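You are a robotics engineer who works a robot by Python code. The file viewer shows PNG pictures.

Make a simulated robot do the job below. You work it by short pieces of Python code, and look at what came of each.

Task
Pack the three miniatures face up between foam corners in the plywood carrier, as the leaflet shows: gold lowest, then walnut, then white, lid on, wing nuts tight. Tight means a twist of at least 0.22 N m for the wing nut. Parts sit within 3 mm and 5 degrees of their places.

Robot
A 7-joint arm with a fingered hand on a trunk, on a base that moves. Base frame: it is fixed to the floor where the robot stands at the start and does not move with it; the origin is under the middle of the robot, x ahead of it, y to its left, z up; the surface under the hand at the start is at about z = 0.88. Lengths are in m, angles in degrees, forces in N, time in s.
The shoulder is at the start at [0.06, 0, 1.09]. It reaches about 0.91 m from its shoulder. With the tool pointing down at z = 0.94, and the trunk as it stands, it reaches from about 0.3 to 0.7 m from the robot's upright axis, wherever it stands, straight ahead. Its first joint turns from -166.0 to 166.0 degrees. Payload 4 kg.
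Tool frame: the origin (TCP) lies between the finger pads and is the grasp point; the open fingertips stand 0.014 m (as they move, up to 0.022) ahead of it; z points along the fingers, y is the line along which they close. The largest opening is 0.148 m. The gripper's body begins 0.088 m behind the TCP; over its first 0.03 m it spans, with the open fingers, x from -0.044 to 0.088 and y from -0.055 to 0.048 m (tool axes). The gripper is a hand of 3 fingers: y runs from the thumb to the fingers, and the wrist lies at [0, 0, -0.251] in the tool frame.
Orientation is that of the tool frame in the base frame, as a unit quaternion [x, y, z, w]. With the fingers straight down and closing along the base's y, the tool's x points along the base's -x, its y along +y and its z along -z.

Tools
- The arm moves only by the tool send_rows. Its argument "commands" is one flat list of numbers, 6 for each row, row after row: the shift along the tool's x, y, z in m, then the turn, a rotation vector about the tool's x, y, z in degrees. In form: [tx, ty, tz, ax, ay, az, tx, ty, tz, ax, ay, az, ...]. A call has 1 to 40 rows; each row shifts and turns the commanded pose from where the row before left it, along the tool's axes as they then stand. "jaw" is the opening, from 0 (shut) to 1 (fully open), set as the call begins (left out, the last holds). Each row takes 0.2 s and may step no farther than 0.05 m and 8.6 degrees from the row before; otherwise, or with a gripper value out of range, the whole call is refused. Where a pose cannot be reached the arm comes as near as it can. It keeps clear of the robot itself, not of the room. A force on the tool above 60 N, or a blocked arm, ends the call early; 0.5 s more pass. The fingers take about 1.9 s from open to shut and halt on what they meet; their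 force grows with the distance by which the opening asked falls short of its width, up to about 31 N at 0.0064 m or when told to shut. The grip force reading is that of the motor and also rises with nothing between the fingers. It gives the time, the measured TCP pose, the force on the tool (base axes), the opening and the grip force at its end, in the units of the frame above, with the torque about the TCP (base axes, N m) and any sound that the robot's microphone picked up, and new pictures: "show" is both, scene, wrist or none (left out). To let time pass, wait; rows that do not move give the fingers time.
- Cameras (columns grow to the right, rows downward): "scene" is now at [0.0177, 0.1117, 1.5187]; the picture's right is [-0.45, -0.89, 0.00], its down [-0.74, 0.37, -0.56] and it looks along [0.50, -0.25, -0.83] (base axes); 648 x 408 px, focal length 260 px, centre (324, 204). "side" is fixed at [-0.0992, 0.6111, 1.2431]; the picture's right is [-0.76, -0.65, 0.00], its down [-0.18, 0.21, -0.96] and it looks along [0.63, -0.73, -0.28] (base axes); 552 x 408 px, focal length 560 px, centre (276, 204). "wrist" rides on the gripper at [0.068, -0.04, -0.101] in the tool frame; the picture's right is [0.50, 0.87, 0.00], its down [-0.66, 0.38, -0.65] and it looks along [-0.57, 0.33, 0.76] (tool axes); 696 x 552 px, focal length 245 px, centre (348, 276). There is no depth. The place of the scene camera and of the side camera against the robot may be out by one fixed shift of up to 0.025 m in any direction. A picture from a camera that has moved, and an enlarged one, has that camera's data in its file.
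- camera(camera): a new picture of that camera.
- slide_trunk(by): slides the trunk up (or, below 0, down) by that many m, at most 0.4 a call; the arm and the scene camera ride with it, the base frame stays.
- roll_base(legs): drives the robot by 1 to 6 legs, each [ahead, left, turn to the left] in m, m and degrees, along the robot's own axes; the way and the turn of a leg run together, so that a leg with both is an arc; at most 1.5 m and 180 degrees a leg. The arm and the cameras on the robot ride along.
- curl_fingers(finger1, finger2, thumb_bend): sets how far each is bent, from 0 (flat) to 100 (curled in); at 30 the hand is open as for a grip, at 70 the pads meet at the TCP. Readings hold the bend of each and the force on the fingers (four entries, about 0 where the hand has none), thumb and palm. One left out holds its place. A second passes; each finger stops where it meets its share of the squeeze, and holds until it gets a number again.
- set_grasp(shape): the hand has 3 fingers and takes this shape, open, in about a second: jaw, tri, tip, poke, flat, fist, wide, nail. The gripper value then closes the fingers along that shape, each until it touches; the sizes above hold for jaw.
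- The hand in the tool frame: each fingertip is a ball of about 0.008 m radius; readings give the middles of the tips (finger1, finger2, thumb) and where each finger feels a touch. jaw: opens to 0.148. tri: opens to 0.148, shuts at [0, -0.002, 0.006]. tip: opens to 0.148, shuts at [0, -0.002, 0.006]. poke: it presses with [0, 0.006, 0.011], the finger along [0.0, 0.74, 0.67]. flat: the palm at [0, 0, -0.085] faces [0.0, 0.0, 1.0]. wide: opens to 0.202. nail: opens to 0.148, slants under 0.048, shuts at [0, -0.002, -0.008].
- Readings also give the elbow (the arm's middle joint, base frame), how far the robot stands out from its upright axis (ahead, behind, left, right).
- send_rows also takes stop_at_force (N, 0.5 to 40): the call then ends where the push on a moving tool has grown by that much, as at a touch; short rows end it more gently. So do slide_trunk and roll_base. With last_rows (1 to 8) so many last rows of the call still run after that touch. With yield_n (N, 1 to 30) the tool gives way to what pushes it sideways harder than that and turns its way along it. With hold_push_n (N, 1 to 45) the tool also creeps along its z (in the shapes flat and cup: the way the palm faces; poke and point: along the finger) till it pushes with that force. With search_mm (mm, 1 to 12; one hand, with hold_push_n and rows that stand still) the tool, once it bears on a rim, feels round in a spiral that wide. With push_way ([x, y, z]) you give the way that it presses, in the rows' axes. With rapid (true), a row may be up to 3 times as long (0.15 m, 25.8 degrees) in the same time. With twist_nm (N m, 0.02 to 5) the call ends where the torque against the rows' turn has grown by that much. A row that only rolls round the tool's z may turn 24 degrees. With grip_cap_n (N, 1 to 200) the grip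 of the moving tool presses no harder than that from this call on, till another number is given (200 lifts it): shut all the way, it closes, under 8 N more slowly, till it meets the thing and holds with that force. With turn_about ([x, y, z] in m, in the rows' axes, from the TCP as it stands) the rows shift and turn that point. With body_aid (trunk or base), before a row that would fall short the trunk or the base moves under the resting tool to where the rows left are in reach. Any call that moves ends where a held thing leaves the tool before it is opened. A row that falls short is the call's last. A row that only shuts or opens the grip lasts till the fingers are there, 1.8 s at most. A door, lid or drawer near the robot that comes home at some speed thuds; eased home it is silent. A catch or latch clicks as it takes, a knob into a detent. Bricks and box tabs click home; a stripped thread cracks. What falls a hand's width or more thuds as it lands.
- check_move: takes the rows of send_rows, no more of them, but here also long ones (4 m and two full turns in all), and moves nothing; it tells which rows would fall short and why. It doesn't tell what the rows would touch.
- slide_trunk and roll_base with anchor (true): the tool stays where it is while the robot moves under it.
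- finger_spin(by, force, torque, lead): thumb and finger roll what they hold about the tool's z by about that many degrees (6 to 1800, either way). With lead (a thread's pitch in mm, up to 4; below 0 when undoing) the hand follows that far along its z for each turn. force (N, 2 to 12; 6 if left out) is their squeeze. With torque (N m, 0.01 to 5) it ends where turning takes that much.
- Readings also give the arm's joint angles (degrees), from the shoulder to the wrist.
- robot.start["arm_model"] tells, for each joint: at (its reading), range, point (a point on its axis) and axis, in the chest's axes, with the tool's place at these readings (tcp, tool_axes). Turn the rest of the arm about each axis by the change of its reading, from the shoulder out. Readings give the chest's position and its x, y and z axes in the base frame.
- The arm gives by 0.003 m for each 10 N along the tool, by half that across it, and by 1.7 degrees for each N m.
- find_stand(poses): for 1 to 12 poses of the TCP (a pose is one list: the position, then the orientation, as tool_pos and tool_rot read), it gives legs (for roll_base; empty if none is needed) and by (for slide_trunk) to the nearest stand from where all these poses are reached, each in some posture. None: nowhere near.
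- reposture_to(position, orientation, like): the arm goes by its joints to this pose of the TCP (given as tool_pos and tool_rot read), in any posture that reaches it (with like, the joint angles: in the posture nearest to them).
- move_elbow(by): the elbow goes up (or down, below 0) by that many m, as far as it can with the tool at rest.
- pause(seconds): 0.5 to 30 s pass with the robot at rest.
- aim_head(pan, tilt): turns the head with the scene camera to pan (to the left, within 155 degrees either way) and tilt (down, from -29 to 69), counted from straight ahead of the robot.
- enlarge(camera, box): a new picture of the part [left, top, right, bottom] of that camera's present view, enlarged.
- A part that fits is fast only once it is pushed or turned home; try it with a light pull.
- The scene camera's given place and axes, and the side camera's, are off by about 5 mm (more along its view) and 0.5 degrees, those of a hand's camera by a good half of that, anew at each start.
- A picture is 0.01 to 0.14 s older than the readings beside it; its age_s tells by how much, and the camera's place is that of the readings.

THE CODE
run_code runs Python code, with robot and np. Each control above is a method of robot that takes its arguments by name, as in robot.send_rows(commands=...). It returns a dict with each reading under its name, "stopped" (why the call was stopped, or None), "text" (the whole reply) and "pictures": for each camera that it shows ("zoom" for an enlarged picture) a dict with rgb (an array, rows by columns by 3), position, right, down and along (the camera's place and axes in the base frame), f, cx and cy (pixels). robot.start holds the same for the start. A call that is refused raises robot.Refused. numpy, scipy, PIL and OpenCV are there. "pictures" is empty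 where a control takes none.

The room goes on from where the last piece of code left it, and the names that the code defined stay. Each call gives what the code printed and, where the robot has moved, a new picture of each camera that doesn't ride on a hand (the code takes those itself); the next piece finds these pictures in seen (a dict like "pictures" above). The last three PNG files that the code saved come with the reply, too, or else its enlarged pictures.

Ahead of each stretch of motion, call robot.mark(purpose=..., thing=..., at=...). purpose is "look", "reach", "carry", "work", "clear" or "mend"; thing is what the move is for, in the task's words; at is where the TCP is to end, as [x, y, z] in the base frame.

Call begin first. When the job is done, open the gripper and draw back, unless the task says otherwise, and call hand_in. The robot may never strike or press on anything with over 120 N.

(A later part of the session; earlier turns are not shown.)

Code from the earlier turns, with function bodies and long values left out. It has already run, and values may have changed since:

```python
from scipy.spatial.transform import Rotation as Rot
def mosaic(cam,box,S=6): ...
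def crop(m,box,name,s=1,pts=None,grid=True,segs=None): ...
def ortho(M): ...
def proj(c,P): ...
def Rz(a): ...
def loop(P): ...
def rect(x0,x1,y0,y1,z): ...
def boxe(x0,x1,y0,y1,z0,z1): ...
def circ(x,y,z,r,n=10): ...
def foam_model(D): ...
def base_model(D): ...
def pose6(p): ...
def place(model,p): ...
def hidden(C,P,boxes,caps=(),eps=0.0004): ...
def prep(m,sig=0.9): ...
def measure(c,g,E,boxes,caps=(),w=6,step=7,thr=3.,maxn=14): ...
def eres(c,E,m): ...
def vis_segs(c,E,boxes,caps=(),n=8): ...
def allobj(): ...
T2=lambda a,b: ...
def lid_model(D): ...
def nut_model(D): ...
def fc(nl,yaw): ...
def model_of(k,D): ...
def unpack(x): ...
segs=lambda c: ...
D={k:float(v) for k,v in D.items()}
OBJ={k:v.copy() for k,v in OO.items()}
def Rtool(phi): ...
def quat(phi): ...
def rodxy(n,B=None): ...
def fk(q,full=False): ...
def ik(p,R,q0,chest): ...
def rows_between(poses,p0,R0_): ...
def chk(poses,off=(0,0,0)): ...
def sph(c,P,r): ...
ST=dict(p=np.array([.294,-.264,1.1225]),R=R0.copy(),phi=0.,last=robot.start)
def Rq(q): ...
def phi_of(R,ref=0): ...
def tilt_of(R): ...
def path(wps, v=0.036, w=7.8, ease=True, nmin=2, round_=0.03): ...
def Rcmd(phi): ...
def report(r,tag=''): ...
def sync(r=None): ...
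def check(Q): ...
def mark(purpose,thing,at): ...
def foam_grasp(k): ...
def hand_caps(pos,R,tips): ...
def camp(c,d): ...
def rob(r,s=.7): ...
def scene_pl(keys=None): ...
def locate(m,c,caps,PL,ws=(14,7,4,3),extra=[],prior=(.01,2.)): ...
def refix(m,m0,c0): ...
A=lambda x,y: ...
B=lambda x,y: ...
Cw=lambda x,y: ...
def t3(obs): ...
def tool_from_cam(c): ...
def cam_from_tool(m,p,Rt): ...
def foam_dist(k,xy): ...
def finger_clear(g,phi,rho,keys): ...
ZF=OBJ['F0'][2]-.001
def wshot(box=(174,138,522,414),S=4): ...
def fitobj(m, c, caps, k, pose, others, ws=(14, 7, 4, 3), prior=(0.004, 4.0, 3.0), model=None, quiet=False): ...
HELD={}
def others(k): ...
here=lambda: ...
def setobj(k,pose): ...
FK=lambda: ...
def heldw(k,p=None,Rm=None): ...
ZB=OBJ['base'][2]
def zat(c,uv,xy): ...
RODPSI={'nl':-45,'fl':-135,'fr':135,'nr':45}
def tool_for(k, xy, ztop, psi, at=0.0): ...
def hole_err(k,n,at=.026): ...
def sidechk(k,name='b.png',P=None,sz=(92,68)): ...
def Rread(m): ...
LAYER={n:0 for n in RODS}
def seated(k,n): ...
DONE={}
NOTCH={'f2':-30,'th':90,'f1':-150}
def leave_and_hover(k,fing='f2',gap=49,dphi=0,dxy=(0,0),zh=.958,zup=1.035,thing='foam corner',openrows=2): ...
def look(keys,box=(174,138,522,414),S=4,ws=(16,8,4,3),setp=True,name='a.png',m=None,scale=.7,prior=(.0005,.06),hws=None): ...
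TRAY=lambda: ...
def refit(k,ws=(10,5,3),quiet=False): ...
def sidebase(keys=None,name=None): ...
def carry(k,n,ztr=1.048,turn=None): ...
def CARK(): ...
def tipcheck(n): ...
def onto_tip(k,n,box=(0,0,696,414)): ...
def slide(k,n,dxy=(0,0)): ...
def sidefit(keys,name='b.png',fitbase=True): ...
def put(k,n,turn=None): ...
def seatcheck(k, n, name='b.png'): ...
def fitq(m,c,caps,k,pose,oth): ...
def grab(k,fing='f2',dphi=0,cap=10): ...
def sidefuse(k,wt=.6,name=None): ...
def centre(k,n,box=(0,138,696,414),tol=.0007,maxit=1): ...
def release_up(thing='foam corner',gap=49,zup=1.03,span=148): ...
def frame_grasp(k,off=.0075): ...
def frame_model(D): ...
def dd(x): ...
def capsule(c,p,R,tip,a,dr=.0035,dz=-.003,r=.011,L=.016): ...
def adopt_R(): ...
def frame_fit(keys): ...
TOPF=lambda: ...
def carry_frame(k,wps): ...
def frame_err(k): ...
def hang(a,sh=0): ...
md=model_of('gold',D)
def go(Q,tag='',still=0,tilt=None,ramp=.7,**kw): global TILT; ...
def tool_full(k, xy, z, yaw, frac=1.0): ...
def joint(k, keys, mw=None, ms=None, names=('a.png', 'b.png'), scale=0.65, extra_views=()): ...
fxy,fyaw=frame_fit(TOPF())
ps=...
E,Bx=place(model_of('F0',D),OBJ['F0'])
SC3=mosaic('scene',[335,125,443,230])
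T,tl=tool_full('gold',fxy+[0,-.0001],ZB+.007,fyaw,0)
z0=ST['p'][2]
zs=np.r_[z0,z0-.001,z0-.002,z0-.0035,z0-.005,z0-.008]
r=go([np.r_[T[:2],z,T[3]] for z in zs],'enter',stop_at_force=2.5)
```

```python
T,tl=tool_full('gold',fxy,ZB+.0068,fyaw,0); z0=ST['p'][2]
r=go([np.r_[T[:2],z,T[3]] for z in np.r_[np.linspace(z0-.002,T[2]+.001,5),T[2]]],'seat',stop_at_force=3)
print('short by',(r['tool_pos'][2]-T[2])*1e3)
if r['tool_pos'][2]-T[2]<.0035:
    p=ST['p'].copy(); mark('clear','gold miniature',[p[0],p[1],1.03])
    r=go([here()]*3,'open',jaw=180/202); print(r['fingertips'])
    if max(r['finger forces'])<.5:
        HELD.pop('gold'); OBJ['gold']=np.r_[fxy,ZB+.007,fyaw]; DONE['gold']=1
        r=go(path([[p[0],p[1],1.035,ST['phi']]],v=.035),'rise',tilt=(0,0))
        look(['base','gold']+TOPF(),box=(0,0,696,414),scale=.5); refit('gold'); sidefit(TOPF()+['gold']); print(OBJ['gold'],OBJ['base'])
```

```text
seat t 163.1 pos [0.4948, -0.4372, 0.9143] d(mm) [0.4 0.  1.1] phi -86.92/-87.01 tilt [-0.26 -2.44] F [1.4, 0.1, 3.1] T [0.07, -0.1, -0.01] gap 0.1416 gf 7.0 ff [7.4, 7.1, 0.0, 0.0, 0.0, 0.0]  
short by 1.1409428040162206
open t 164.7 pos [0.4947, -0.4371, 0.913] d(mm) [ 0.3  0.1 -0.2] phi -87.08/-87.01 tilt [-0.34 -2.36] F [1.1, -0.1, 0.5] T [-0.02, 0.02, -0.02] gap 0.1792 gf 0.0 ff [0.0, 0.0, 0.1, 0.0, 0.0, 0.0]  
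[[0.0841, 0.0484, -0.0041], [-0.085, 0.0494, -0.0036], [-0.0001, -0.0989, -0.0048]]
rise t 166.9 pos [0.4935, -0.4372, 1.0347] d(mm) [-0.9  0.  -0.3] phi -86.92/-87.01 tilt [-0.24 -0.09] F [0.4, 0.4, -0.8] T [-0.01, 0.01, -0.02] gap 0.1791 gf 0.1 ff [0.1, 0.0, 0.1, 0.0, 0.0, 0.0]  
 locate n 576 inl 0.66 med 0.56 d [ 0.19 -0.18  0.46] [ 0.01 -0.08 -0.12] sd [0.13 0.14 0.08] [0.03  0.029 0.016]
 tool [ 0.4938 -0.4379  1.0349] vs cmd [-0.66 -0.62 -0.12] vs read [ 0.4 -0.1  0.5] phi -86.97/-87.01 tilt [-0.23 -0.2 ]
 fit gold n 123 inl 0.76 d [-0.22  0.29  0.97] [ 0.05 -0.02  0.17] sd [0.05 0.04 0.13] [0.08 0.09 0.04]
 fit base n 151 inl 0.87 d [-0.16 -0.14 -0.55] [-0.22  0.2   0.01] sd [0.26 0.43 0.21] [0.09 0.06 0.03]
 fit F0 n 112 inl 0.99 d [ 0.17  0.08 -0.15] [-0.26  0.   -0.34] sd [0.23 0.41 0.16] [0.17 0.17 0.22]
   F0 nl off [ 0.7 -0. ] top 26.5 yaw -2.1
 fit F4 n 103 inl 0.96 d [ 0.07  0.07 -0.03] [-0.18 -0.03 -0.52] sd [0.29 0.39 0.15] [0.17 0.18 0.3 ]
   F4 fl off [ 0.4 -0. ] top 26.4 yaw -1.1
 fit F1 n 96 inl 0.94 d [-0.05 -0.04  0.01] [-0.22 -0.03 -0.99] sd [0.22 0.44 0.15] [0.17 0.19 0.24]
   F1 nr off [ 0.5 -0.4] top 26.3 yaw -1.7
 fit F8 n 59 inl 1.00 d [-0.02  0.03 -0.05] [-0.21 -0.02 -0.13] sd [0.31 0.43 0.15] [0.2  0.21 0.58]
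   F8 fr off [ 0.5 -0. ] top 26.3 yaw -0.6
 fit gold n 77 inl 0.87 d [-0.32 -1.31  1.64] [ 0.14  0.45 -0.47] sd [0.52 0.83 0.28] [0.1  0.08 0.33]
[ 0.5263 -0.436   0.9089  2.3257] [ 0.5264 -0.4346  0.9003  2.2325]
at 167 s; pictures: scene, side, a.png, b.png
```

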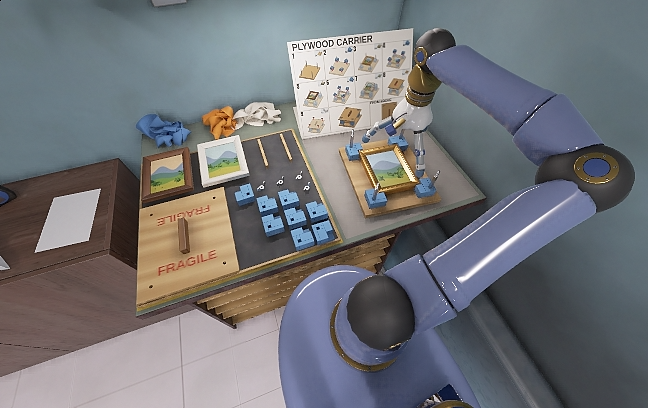

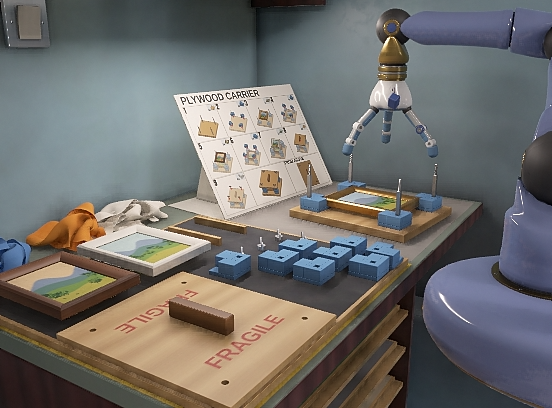

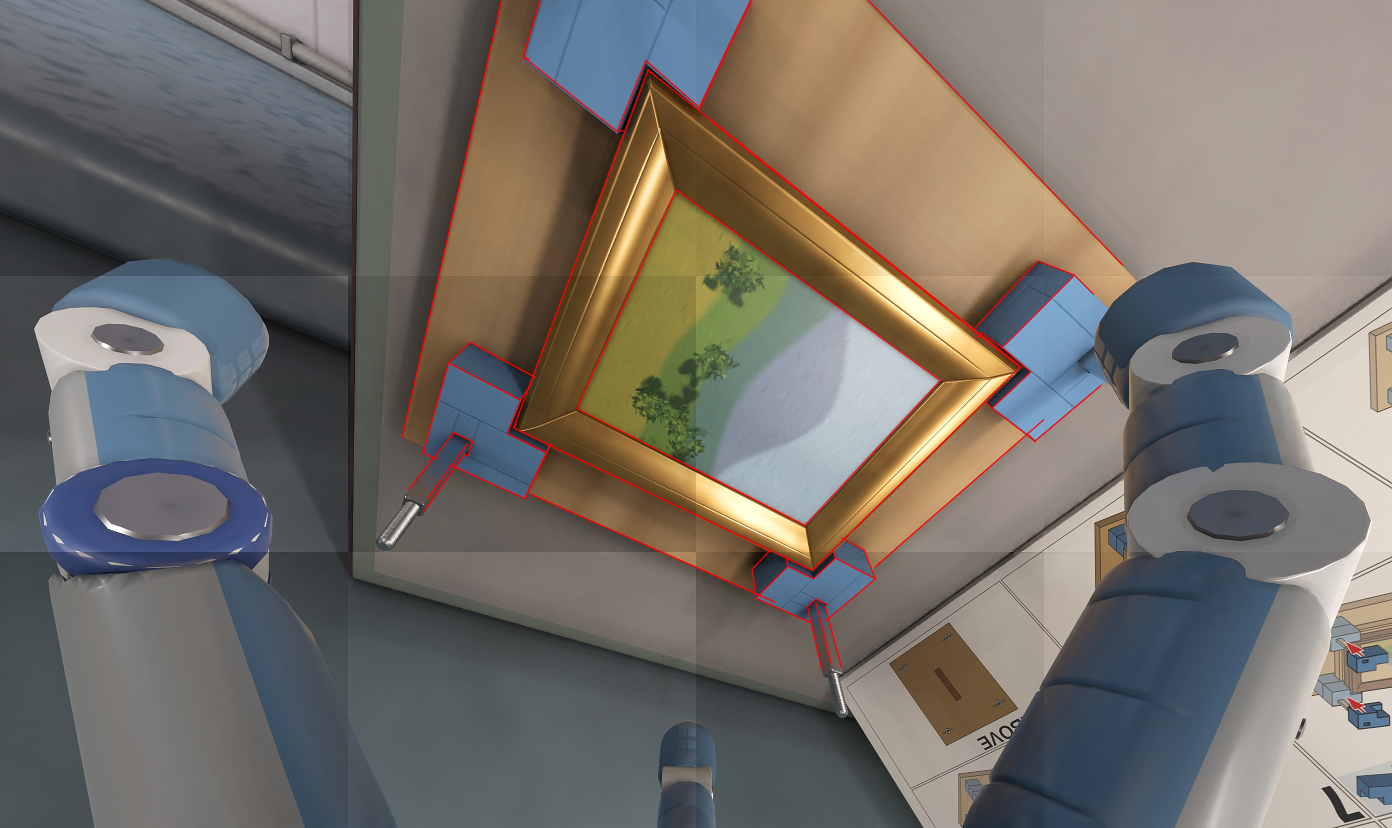

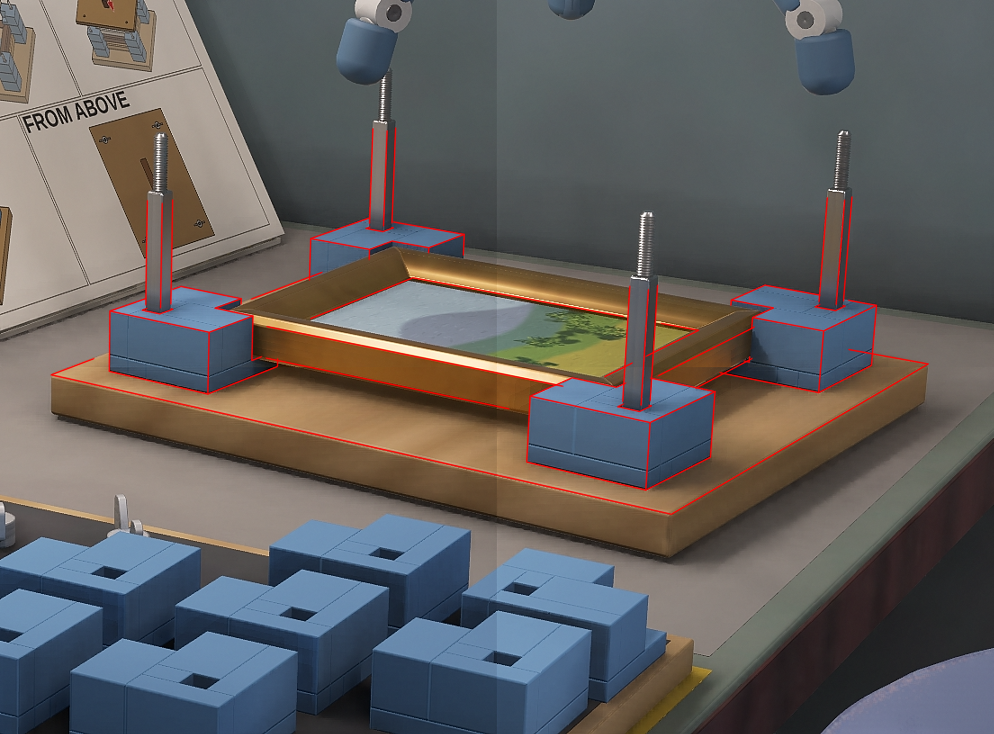

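```python
OBJ['gold']=np.array([.5266,-.4347,.9083,2.75])
def chest():
    r=ST['last']; return np.array(r['chest position']),ortho(np.array(r['chest axes']).T)
def fkw(q):
    c,Rc=chest(); p,R,pts=fk(q,True); return c+Rc@p,Rc@R,c+Rc@pts[3]
def ikw(p,R,q0):
    c,Rc=chest(); return ik(Rc.T@(np.array(p)-c),Rc.T@R,np.array(q0,float),np.zeros(3))
q0=np.array(ST['last']['joint angles']); print(q0,fkw(q0)[0],fkw(q0)[2])
for k in ('F5','F2'):
  g=foam_grasp(k)
  for seed in ([-30,12,0,120,0,55,0],[-45,15,-30,120,10,55,10],[-50,20,-45,120,15,55,10]):
    q1,e=ikw([*g,1.06],Rtool(-67),seed); print(k,np.round(q1,0),round(e,2),fkw(q1)[2])
    for t in np.linspace(0,1,7)[1:-1]:
        p,R,el=fkw(q0+(q1-q0)*t); print('    ',np.round(p,3),'tilt',np.round(np.degrees(np.arccos(-R[2,2])),0))
```

```text
[-83.6 -60.  -83.5  98.7 -59.7  91.2  16.3] [ 0.4934 -0.4378  1.0346] [ 0.1777 -0.5139  1.2598]
F5 [-23.   1.  -7. 116.   0.  63.   8.] 0.0 [ 0.1356 -0.2103  1.4236]
     [ 0.481 -0.399  1.131] tilt 11.0
     [ 0.463 -0.334  1.195] tilt 17.0
     [ 0.447 -0.255  1.215] tilt 19.0
     [ 0.435 -0.175  1.192] tilt 17.0
     [ 0.422 -0.107  1.135] tilt 10.0
F5 [-45.   1. -30. 116.   1.  63.   7.] 0.0 [ 0.1342 -0.2078  1.4236]
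     [ 0.487 -0.39   1.112] tilt 8.0
     [ 0.473 -0.324  1.162] tilt 12.0
     [ 0.458 -0.249  1.181] tilt 14.0
     [ 0.441 -0.174  1.166] tilt 12.0
     [ 0.422 -0.107  1.123] tilt 7.0
F5 [-56.   2. -40. 116.   1.  63.   7.] 0.0 [ 0.1333 -0.2063  1.4236]
     [ 0.488 -0.385  1.103] tilt 6.0
     [ 0.477 -0.319  1.148] tilt 10.0
     [ 0.461 -0.245  1.165] tilt 11.0
     [ 0.443 -0.172  1.153] tilt 10.0
     [ 0.423 -0.107  1.116] tilt 6.0
F2 [-20. -13.  -9. 130.  -2.  63.   4.] 0.0 [ 0.0662 -0.2627  1.4236]
     [ 0.472 -0.399  1.113] tilt 9.0
     [ 0.445 -0.343  1.163] tilt 15.0
     [ 0.418 -0.28   1.179] tilt 16.0
     [ 0.394 -0.217  1.162] tilt 14.0
     [ 0.37  -0.166  1.118] tilt 8.0
F2 [-39. -15. -26. 130.  -7.  64.   9.] 0.0 [ 0.0792 -0.288   1.4214]
     [ 0.479 -0.391  1.097] tilt 7.0
     [ 0.456 -0.335  1.138] tilt 12.0
     [ 0.431 -0.274  1.152] tilt 13.0
     [ 0.403 -0.215  1.141] tilt 11.0
     [ 0.374 -0.165  1.107] tilt 6.0
F2 [-46. -16. -31. 130.  -9.  64.  12.] 0.0 [ 0.0849 -0.2978  1.4199]
     [ 0.48  -0.389  1.092] tilt 7.0
     [ 0.46  -0.332  1.129] tilt 10.0
     [ 0.435 -0.271  1.143] tilt 11.0
     [ 0.406 -0.214  1.133] tilt 10.0
     [ 0.375 -0.165  1.103] tilt 6.0
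at 167 s; pictures: none, as the robot has not moved
```

```python
def simq(Q,q=None):
    q=np.array(ST['last']['joint angles']) if q is None else q
    for w in Q: q,e=ikw(w[:3],Rtool(w[3]),q)
    return np.round(q),round(float(e),1)
g=foam_grasp('F5'); ph=OBJ['F5'][3]-30
q1,e=ikw([*g,1.02],Rtool(ph),[-12,8,8,118,0,55,0]); print(q1,e)
mark('reach','foam corner',[*g,ZF])
r=robot.set_grasp(shape='jaw'); report(r,'jaw')
r=robot.reposture_to(position=[float(g[0]),float(g[1]),1.02],orientation=[float(v) for v in quat(ph)],like=[float(v) for v in q1])
ST['p']=np.r_[g,1.02]; ST['phi']=ph; TILT=np.zeros(2); ST['R']=Rcmd(ph); report(r,'swing'); print(r['joint angles'])
r=go(path([[*g,.958,ph]],v=.02),'hover',jaw=49/148,still=1); print(r['joint angles'])
r=grab('F5')
if r: look(TRAY()+['lid'],scale=.5); print(heldw('F5')[:3])
```

```text
[-10.3122   4.0604   5.667  119.9189  -0.4888  56.0399   8.1805] 0.00047877075125979406
jaw t 167.8 pos [0.4935, -0.4372, 1.0348] d(mm) [-0.3  0.7 -0.1] phi -86.92/-87.01 tilt [-0.24 -0.09] F [-0.9, 1.2, 0.0] T [0.01, 0.01, 0.01] gap 0.1478 gf 0.1 ff [0.0, 0.1, 0.1, 0.1, 0.0, 0.0]  
swing t 170.6 pos [0.3982, -0.0559, 1.0196] d(mm) [-0.2 -1.  -0.4] phi -67.00/-66.96 tilt [0.13 0.19] F [0.3, 0.4, 0.3] T [-0.01, -0.01, -0.02] gap 0.1482 gf 0.2 ff [0.0, 0.1, 0.0, 0.0, 0.1, 0.0]  
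[-11.7, 4.0, 4.1, 119.9, -0.2, 56.1, 7.9]
hover t 172.4 pos [0.3984, -0.0551, 0.9572] d(mm) [-0.  -0.2 -0.8] phi -67.00/-66.96 tilt [0.16 0.03] F [-0.1, 0.1, 0.4] T [-0.01, 0.06, -0.02] gap 0.0574 gf 4.6 ff [0.0, 0.0, 0.1, 0.0, 0.0, 0.0]  
[-11.9, 10.1, 4.1, 125.2, -0.8, 44.7, 8.6]
 locate n 461 inl 0.91 med 0.23 d [-0.3   0.19  0.07] [-0.02 -0.11 -0.05] sd [0.12 0.09 0.08] [0.027 0.032 0.015]
 tool [ 0.3978 -0.0548  0.9568] vs cmd [-0.63  0.13 -1.19] vs read [-0.2  0.4  0. ] phi -67.06/-66.96 tilt [0.22 0.1 ]
 fit F5 n 158 inl 0.95 d [-0.09  0.12  0.13] [-0.05 -0.04 -0.1 ] sd [0.06 0.05 0.14] [0.08 0.07 0.08]
 clear [(42.1, 'F9'), (20.7, 'F6'), (36.3, 'F2')]
down t 173.9 pos [0.3992, -0.0564, 0.9195] d(mm) [ 0.9 -1.6  1.6] phi -67.00/-67.06 tilt [0.16 0.03] F [0.7, -0.3, 0.4] T [-0.01, 0.02, 0.0] gap 0.0473 gf 0.0 ff [0.0, 0.1, 0.0, 0.1, 0.0, 0.0]  
close t 175.2 pos [0.3992, -0.0564, 0.9193] d(mm) [ 0.9 -1.6  1.4] phi -67.00/-67.06 tilt [0.16 0.03] F [0.2, 0.6, -0.1] T [0.02, -0.01, 0.02] gap 0.0351 gf 10.3 ff [8.2, 8.6, 0.1, 0.1, 8.6, 0.0]  
 fit F5 n 85 inl 1.00 d [ 0.93 -0.19 -0.26] [ 0.09 -0.35 -0.21] sd [0.07 0.07 0.13] [0.13 0.13 0.13]
 locate n 287 inl 0.94 med 0.20 d [0.24 0.36 0.06] [ 0.04 -0.11 -0.06] sd [0.11 0.11 0.11] [0.034 0.039 0.019]
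 tool [ 0.3992 -0.0555  0.919 ] vs cmd [ 0.9  -0.71  1.19] vs read [0.4 0.5 0.1] phi -67.13/-67.06 tilt [0.19 0.12]
(array([ 0.3942, -0.0512,  0.9198]), np.float64(-37.33430021448043), array([ 0.2827, -0.2274]))
at 175 s; pictures: scene, side, a.png
```

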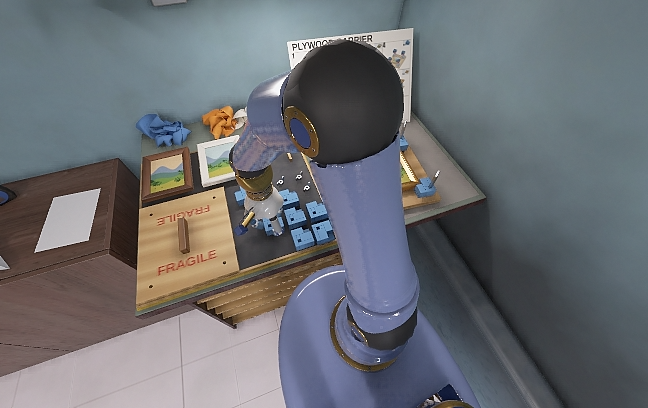

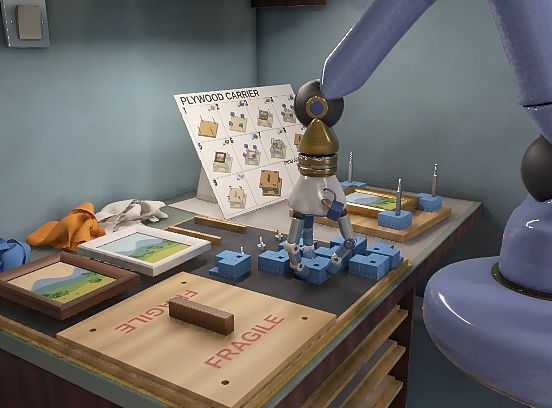

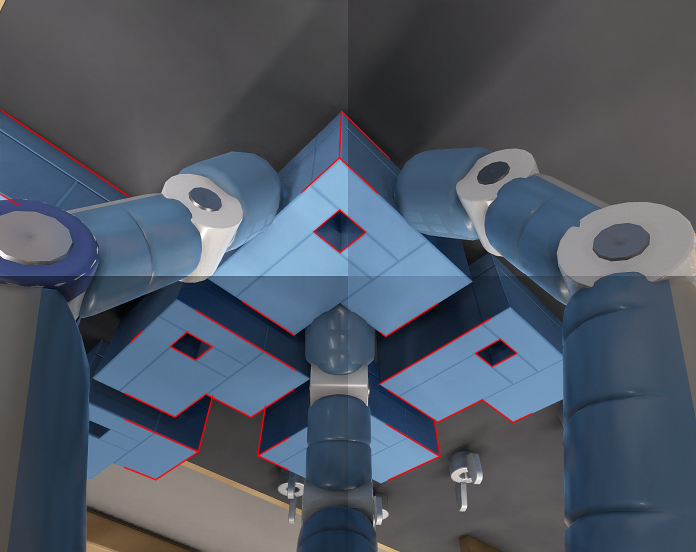

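```python
YB=0.9
def carry(k,n,ztr=1.048,turn=None,bulge=None):
    psi=OBJ['base'][3]+RODPSI[n]+YB
    T=tool_for(k,rodxy(n),ZB+.1012+.026+(.009 if n=='fr' else .006),psi,.026)
    if turn is not None: T[3]+=360*np.round((ST['phi']+turn-T[3])/360)
    p=ST['p'].copy(); ph0=ST['phi']; d=T[:2]-p[:2]
    s=np.clip((-.262-p[1])/d[1],.1,.6); mid=p[:2]+d*s
    if bulge: mid[0]=max(mid[0],bulge)
    mark('carry','foam corner',[T[0],T[1],ZB+.026*(LAYER[n]+1)])
    Q=path([[p[0],p[1],.965,ph0],[*mid,ztr,ph0+(T[3]-ph0)*s],[T[0],T[1],ztr+.002,T[3]],T],round_=.025 if not bulge else .04)
    c=check(Q); print(len(Q),c,simq(Q))
    if 'every row' not in c: return None
    r=go(Q,'carry'); print(r['joint angles']); return r
def CARK(): return ['base']+[k for k in DONE if k not in HELD]
def onto_tip(k,n,box=(0,0,696,414)):
    look(CARK()+TRAY(),box=box,name=None); sidefuse(k); e=hole_err(k,n)
    if np.linalg.norm(e)>.006: print('too far off'); return None
    psi=OBJ['base'][3]+RODPSI[n]+YB
    T=tool_for(k,rodxy(n),ZB+.1045,psi,.026); a=np.r_[T[:2],ST['p'][2]-.002,T[3]]
    r=go(np.linspace(a,T,6),'onto tip',stop_at_force=4)
    look(CARK()+TRAY(),box=box,scale=.4); sidefuse(k); hole_err(k,n)
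    return r
def slide(k,n,dxy=(0,0)):
    psi=OBJ['base'][3]+RODPSI[n]+YB
    T=tool_for(k,rodxy(n)+np.array(dxy),ZB+.026*(LAYER[n]+1)+.0005,psi,.026); z0=ST['p'][2]
    nn=max(2,int(np.ceil((z0-.010-T[2]-.003)/.005))+1)
    zs=np.r_[z0-.0005,z0-.002,z0-.005,np.linspace(z0-.010,T[2]+.003,nn),T[2]+.001,T[2]]
    r=go([np.r_[T[:2],z,T[3]] for z in zs],'slide',stop_at_force=6)
    left=r['tool_pos'][2]-T[2]; print(' short of seat by %.1f mm'%(left*1e3))
    return left<.003
def put(k,n,**kw):
    r=carry(k,n,**kw)
    if r is None or r['stopped']: return False
    r=onto_tip(k,n)
    if r is None or r['stopped']: return False
    centre(k,n)
    return slide(k,n)
def seated(k,n):
    LAYER[n]+=1; OBJ[k]=np.r_[rodxy(n),ZB+.026*LAYER[n]+.0004,OBJ['base'][3]+RODPSI[n]]; HELD.pop(k,None); DONE[k]=n
ok=put('F5','nl'); print(ok)
if ok: seatcheck('F5','nl')
```

```text
13 every row is in reach (array([ 14.,   2., -22., 120.,   1.,  58., -40.]), 0.0)
carry t 178.4 pos [0.42, -0.3548, 1.0323] d(mm) [ 0.3  0.9 -0.4] phi -71.45/-71.59 tilt [-0.12  0.23] F [-0.7, 0.1, -0.2] T [0.02, 0.01, -0.01] gap 0.0351 gf 10.4 ff [8.3, 9.8, 0.0, 0.0, 8.2, 0.0]  
[14.7, 2.5, -21.5, 119.6, 0.8, 58.3, -40.3]
 fit F5 n 82 inl 0.88 d [ 0.3  -0.37  0.03] [-0.82  0.06 -1.03] sd [0.1  0.1  0.19] [0.19 0.15 0.16]
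 locate n 432 inl 0.87 med 0.31 d [-0.67  0.62 -0.38] [-0.08 -0.07 -0.05] sd [0.1  0.07 0.08] [0.021 0.018 0.017]
 tool [ 0.4195 -0.3545  1.0313] vs cmd [-0.21  1.22 -1.38] vs read [-0.7  0.8 -0.5] phi -71.46/-71.59 tilt [-0.12  0.18]
 fit F5 n 67 inl 0.75 d [-0.21 -0.    0.23] [ 1.54 -0.26  0.91] sd [0.46 0.83 0.23] [0.26 0.45 0.33]
 hole err mm [0.01 0.32] yaw err 0.08 tilt [-0.88 -0.1 ] top over base 131.8
onto tip t 180.1 pos [0.4194, -0.3556, 1.0054] d(mm) [-0.1 -0.9  1.4] phi -70.94/-70.77 tilt [-0.19  0.13] F [0.2, -0.5, 0.0] T [0.0, 0.01, 0.01] gap 0.0351 gf 9.5 ff [8.4, 9.7, 0.1, 0.1, 7.9, 0.1]  
 fit F5 n 86 inl 0.97 d [-0.    0.22 -0.01] [1.07 0.07 1.57] sd [0.07 0.07 0.13] [0.14 0.14 0.13]
 locate n 357 inl 0.86 med 0.40 d [ 0.67  0.72 -0.5 ] [-0.    0.08 -0.02] sd [0.09 0.07 0.08] [0.02  0.019 0.018]
 tool [ 0.4195 -0.3547  1.0048] vs cmd [-0.03  0.06  0.81] vs read [ 0.6  0.6 -0.5] phi -70.95/-70.77 tilt [-0.17  0.22]
 fit F5 n 67 inl 0.91 d [ 0.15 -0.31  0.02] [0.   0.3  0.68] sd [0.46 0.82 0.25] [0.24 0.32 0.38]
 hole err mm [-0.    0.59] yaw err 2.15 tilt [ 0.15 -0.01] top over base 105.3
slide t 183.2 pos [0.4198, -0.356, 0.9514] d(mm) [ 0.4 -0.5 -0.6] phi -71.93/-72.02 tilt [-0.12  0.23] F [0.1, 0.3, 2.9] T [-0.02, 0.0, 0.0] gap 0.0351 gf 9.9 ff [8.0, 11.0, 0.1, 0.0, 8.4, 0.0]  
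 short of seat by -0.6 mm
True
 fit F5 n 68 inl 0.78 d [-0.12  0.15  0.26] [-0.24 -0.21 -0.75] sd [0.09 0.09 0.17] [0.18 0.16 0.14]
 locate n 210 inl 0.68 med 0.59 d [ 0.29  0.38 -0.  ] [-0.01  0.06 -0.06] sd [0.1  0.1  0.19] [0.04  0.032 0.023]
 tool [ 0.4195 -0.3557  0.9518] vs cmd [ 0.09 -0.15 -0.24] vs read [ 0.2  0.3 -0. ] phi -71.93/-72.02 tilt [-0.23  0.14]
 hole err mm [ 0.08 -0.16] yaw err 0.42 tilt [-0.16 -0.3 ] top over base 52.5
 fit F5 n 61 inl 0.90 d [-0.2   0.04  0.19] [0.09 0.04 0.08] sd [0.45 0.81 0.29] [0.25 0.32 0.4 ]
 side: yaw err 0.50 top 52.7
at 183 s; pictures: scene, side, a.png, b.png
```

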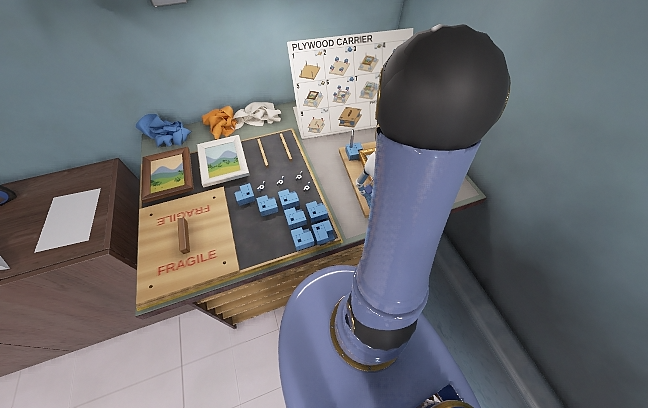

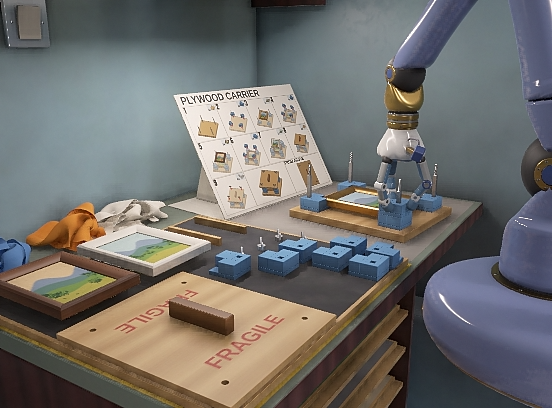

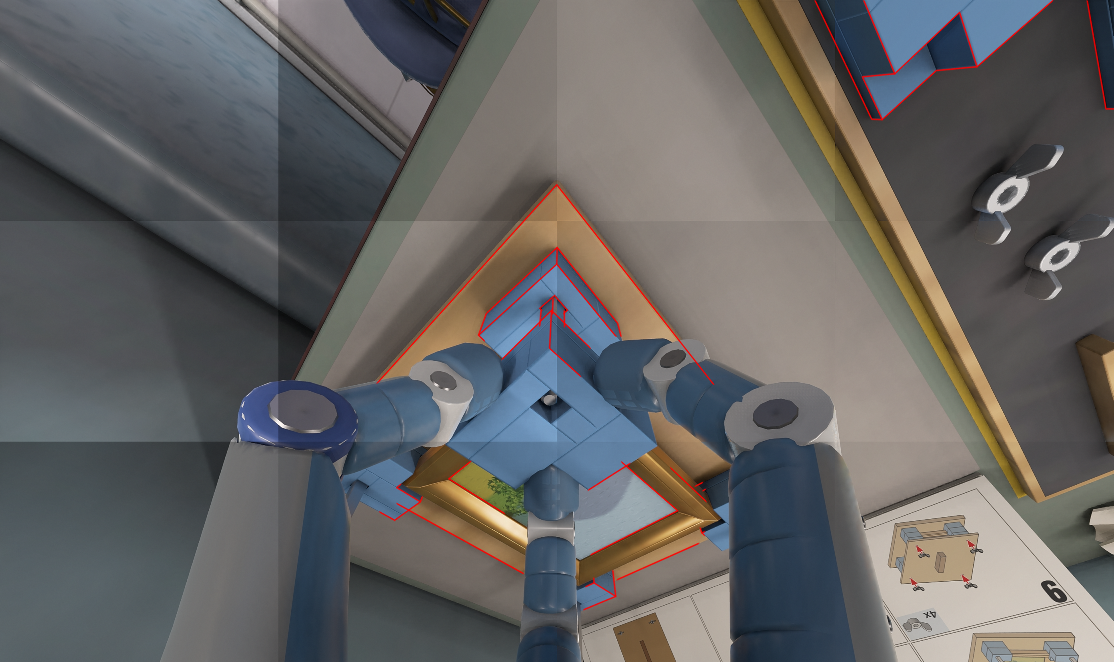

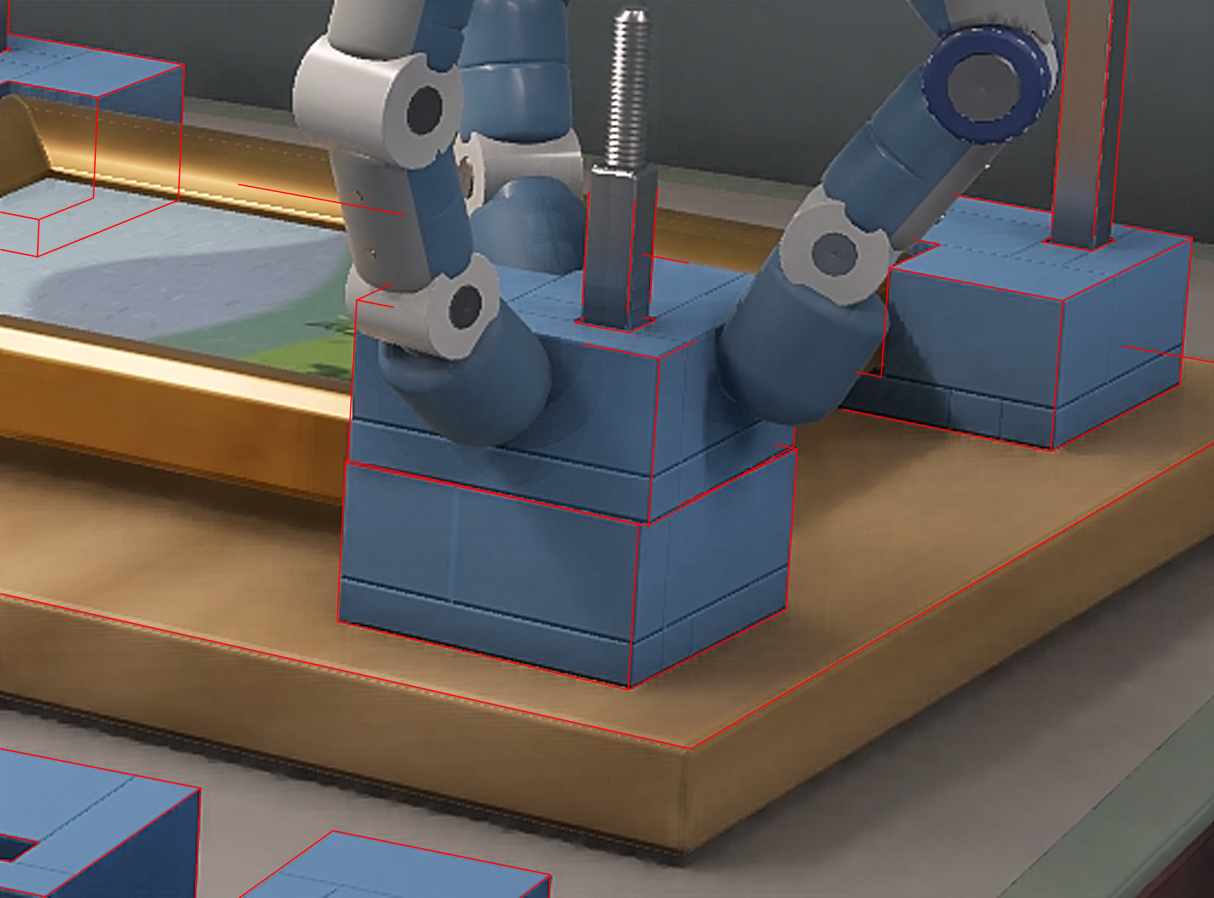

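```python
def leave_and_hover(k,fing='f2',gap=49,dphi=0,dxy=(0,0),zh=.958,zup=1.035,bulge=None,ph=None):
    p=ST['p'].copy(); ph0=ST['phi']
    g=foam_grasp(k)+np.array(dxy); ph=OBJ[k][3]+NOTCH[fing]+dphi if ph is None else ph
    mark('clear','foam corner',[p[0],p[1],zup])
    r=go([here()]*2+list(path([[p[0],p[1],zup-.012,ph0]],v=.035,ease=True)),'release',jaw=gap/148)
    if r['stopped']: return None
    mark('reach','foam corner',[*g,ZF])
    d=g-p[:2]; L=np.linalg.norm(d); e=d/L
    s=np.clip((-.27-p[1])/d[1],.15,.8); mid=p[:2]+d*s
    if bulge: mid[0]=max(mid[0],bulge)
    Q=path([[*(p[:2]+e*.01),zup+.005,ph0],[*mid,zup+.005,ph0+(ph-ph0)*s],[*g,zh+.025,ph],[*g,zh,ph]],round_=.05)
    c=check(Q); print(len(Q),c,simq(Q))
    if 'every row' not in c: return None
    r=go(Q,'hover'); return None if r['stopped'] else r
def cycle(prev,k,n,fing='f2',lk={},ck={}):
    if prev: seated(*prev)
    r=leave_and_hover(k,fing,**lk)
    if r is None: return False
    if prev: sidefit([prev[0]],name='c.png')
    r=grab(k,fing)
    if r is None: return False
    look(TRAY()+['lid'],name=None); print(heldw(k)[:3])
    ok=put(k,n,**ck); print('placed',ok)
    if ok: seatcheck(k,n)
    else: sidechk(k)
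    return ok
cycle(('F5','nl'),'F2','fl')
```

```text
release t 185.8 pos [0.419, -0.3542, 1.0236] d(mm) [-0.4  1.3  0.6] phi -71.93/-72.02 tilt [-0.19  0.13] F [0.1, -0.2, -0.2] T [0.0, -0.02, -0.01] gap 0.0491 gf 0.0 ff [0.1, 0.1, 0.0, 0.0, 0.0, 0.0]  
10 every row is in reach (array([ -4.,  -3.,   5., 141.,   0.,  42.,   0.]), 0.0)
hover t 188.2 pos [0.3396, -0.128, 0.9589] d(mm) [-0.4 -0.3  0.9] phi -67.16/-67.06 tilt [-0.16 -0.03] F [0.4, -0.6, 0.4] T [-0.02, 0.0, 0.03] gap 0.0492 gf 0.0 ff [0.0, 0.1, 0.0, 0.0, 0.1, 0.0]  
 fit base n 92 inl 0.86 d [-0.09 -0.28 -0.56] [-0.2   0.21 -0.01] sd [0.31 0.48 0.22] [0.1  0.06 0.08]
 fit F5 n 52 inl 0.85 d [-0.06 -0.11  0.18] [-0.28 -0.08 -0.27] sd [0.28 0.42 0.18] [0.26 0.25 1.  ]
   F5 nl off [-0.1 -0.1] top 52.6 yaw -0.3
 locate n 313 inl 0.96 med 0.23 d [-0.24  0.07  0.34] [-0.06  0.05 -0.08] sd [0.11 0.13 0.15] [0.036 0.037 0.023]
 tool [ 0.3395 -0.1275  0.9586] vs cmd [-0.49  0.13  0.58] vs read [-0.4  0.1  0.3] phi -67.13/-67.06 tilt [-0.06 -0.11]
 fit F2 n 145 inl 0.88 d [-0.05  0.01  0.04] [-0.06 -0.01  0.01] sd [0.08 0.06 0.16] [0.08 0.08 0.09]
 clear [(42.2, 'F6'), (14.3, 'F3'), (30.8, 'F3')]
down t 189.6 pos [0.3392, -0.1282, 0.9172] d(mm) [-0.7 -0.5 -0.7] phi -67.16/-67.05 tilt [-0.06 -0.1 ] F [-0.3, -0.3, 0.5] T [0.02, 0.02, 0.0] gap 0.0492 gf 0.1 ff [0.0, 0.0, 0.0, 0.1, 0.0, 0.0]  
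close t 190.7 pos [0.3393, -0.1281, 0.9169] d(mm) [-0.6 -0.4 -1. ] phi -67.16/-67.05 tilt [-0.06 -0.1 ] F [1.1, 0.0, -1.1] T [0.0, 0.02, 0.02] gap 0.0365 gf 9.8 ff [6.5, 6.5, 0.0, 0.1, 7.1, 0.0]  
 fit F2 n 88 inl 0.93 d [1.17 0.3  1.74] [ 0.41 -0.49 -1.58] sd [0.09 0.08 0.16] [0.15 0.15 0.15]
 locate n 283 inl 0.96 med 0.19 d [0.27 0.05 0.38] [-0.01 -0.01 -0.05] sd [0.1  0.12 0.1 ] [0.034 0.039 0.018]
 tool [ 0.3404 -0.1281  0.9167] vs cmd [ 0.43 -0.43 -1.16] vs read [0.3 0.1 0.4] phi -67.21/-67.05 tilt [ 0.06 -0.08]
(array([ 0.3356, -0.1232,  0.9195]), np.float64(-38.79080499998337), array([ 0.4623, -0.5758]))
16 every row is in reach (array([ 16.,  35., -18.,  74.,  11.,  73.,  51.]), 0.0)
carry t 194.3 pos [0.6254, -0.3463, 1.0308] d(mm) [-0.2  0.4  0.1] phi -160.30/-160.13 tilt [0. 0.] F [0.8, -0.1, -0.5] T [-0.02, -0.01, -0.03] gap 0.0361 gf 10.2 ff [7.1, 9.9, 0.0, 0.1, 8.5, 0.0]  
[16.3, 35.3, -17.8, 73.3, 10.6, 73.0, 51.1]
 fit F2 n 89 inl 0.94 d [-0.66 -0.16  0.42] [ 0.27 -0.32  0.55] sd [0.08 0.08 0.15] [0.13 0.15 0.13]
 locate n 735 inl 0.74 med 0.39 d [-0.39 -0.02  0.2 ] [-0.01  0.01 -0.06] sd [0.08 0.1  0.09] [0.018 0.016 0.011]
 tool [ 0.6258 -0.3468  1.0311] vs cmd [ 0.19 -0.05  0.33] vs read [-0.4  0.   0.2] phi -160.22/-160.13 tilt [-0.03  0.01]
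 fit F2 n 78 inl 0.73 d [-0.05 -0.32  0.6 ] [-0.18 -1.03 -0.78] sd [0.57 0.78 0.26] [0.27 0.37 0.33]
 hole err mm [-0.24 -0.28] yaw err 1.52 tilt [-0.27 -0.69] top over base 134.3
onto tip t 195.9 pos [0.6264, -0.3464, 1.0004] d(mm) [ 0.3  0.3 -1.2] phi -160.55/-160.74 tilt [0. 0.] F [-0.1, -0.9, 0.3] T [-0.01, 0.01, 0.01] gap 0.0361 gf 10.2 ff [7.1, 10.0, 0.0, 0.0, 8.2, 0.1]  
 fit F2 n 88 inl 0.95 d [0.04 0.02 0.09] [ 0.05 -0.03  0.01] sd [0.07 0.07 0.13] [0.13 0.14 0.13]
 locate n 524 inl 0.75 med 0.39 d [-0.32  0.32  0.23] [-0.05  0.04 -0.02] sd [0.08 0.09 0.11] [0.024 0.016 0.011]
 tool [ 0.6267 -0.3459  1.0002] vs cmd [ 0.58  0.73 -1.43] vs read [-0.3  0.4  0.2] phi -160.65/-160.74 tilt [-0.   -0.14]
 fit F2 n 77 inl 0.82 d [-0.16 -0.2   0.05] [-0.11 -0.28  0.31] sd [0.56 0.76 0.24] [0.22 0.28 0.37]
 hole err mm [0.63 0.67] yaw err 1.10 tilt [-0.2  -0.88] top over base 103.2
slide t 199.1 pos [0.6262, -0.3474, 0.9506] d(mm) [ 0.2 -0.7  1.1] phi -161.00/-160.95 tilt [0. 0.] F [0.1, 0.1, 2.0] T [0.0, 0.02, -0.01] gap 0.0365 gf 6.7 ff [4.4, 8.9, 0.1, 0.0, 6.4, 0.0]  
 short of seat by 1.1 mm
placed True
 fit F2 n 68 inl 0.88 d [1.   1.27 1.13] [0.47 0.11 0.01] sd [0.08 0.09 0.17] [0.17 0.15 0.17]
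 locate n 177 inl 0.67 med 0.39 d [-0.52  0.29  0.01] [-0.01  0.02  0.03] sd [0.1  0.09 0.21] [0.039 0.032 0.027]
 tool [ 0.6263 -0.3476  0.9499] vs cmd [ 0.29 -0.91  0.44] vs read [-0.5  0.3 -0. ] phi -161.17/-160.95 tilt [-0.07 -0.1 ]
 hole err mm [1.24 0.52] yaw err 0.58 tilt [ 0.19 -0.72] top over base 54.1
 fit F2 n 75 inl 0.92 d [-1.44 -0.66 -1.34] [-0.35  0.38  1.07] sd [0.56 0.76 0.28] [0.23 0.27 0.34]
 side: yaw err 1.64 top 52.7
at 199 s; pictures: scene, side, c.png, a.png, b.png
```

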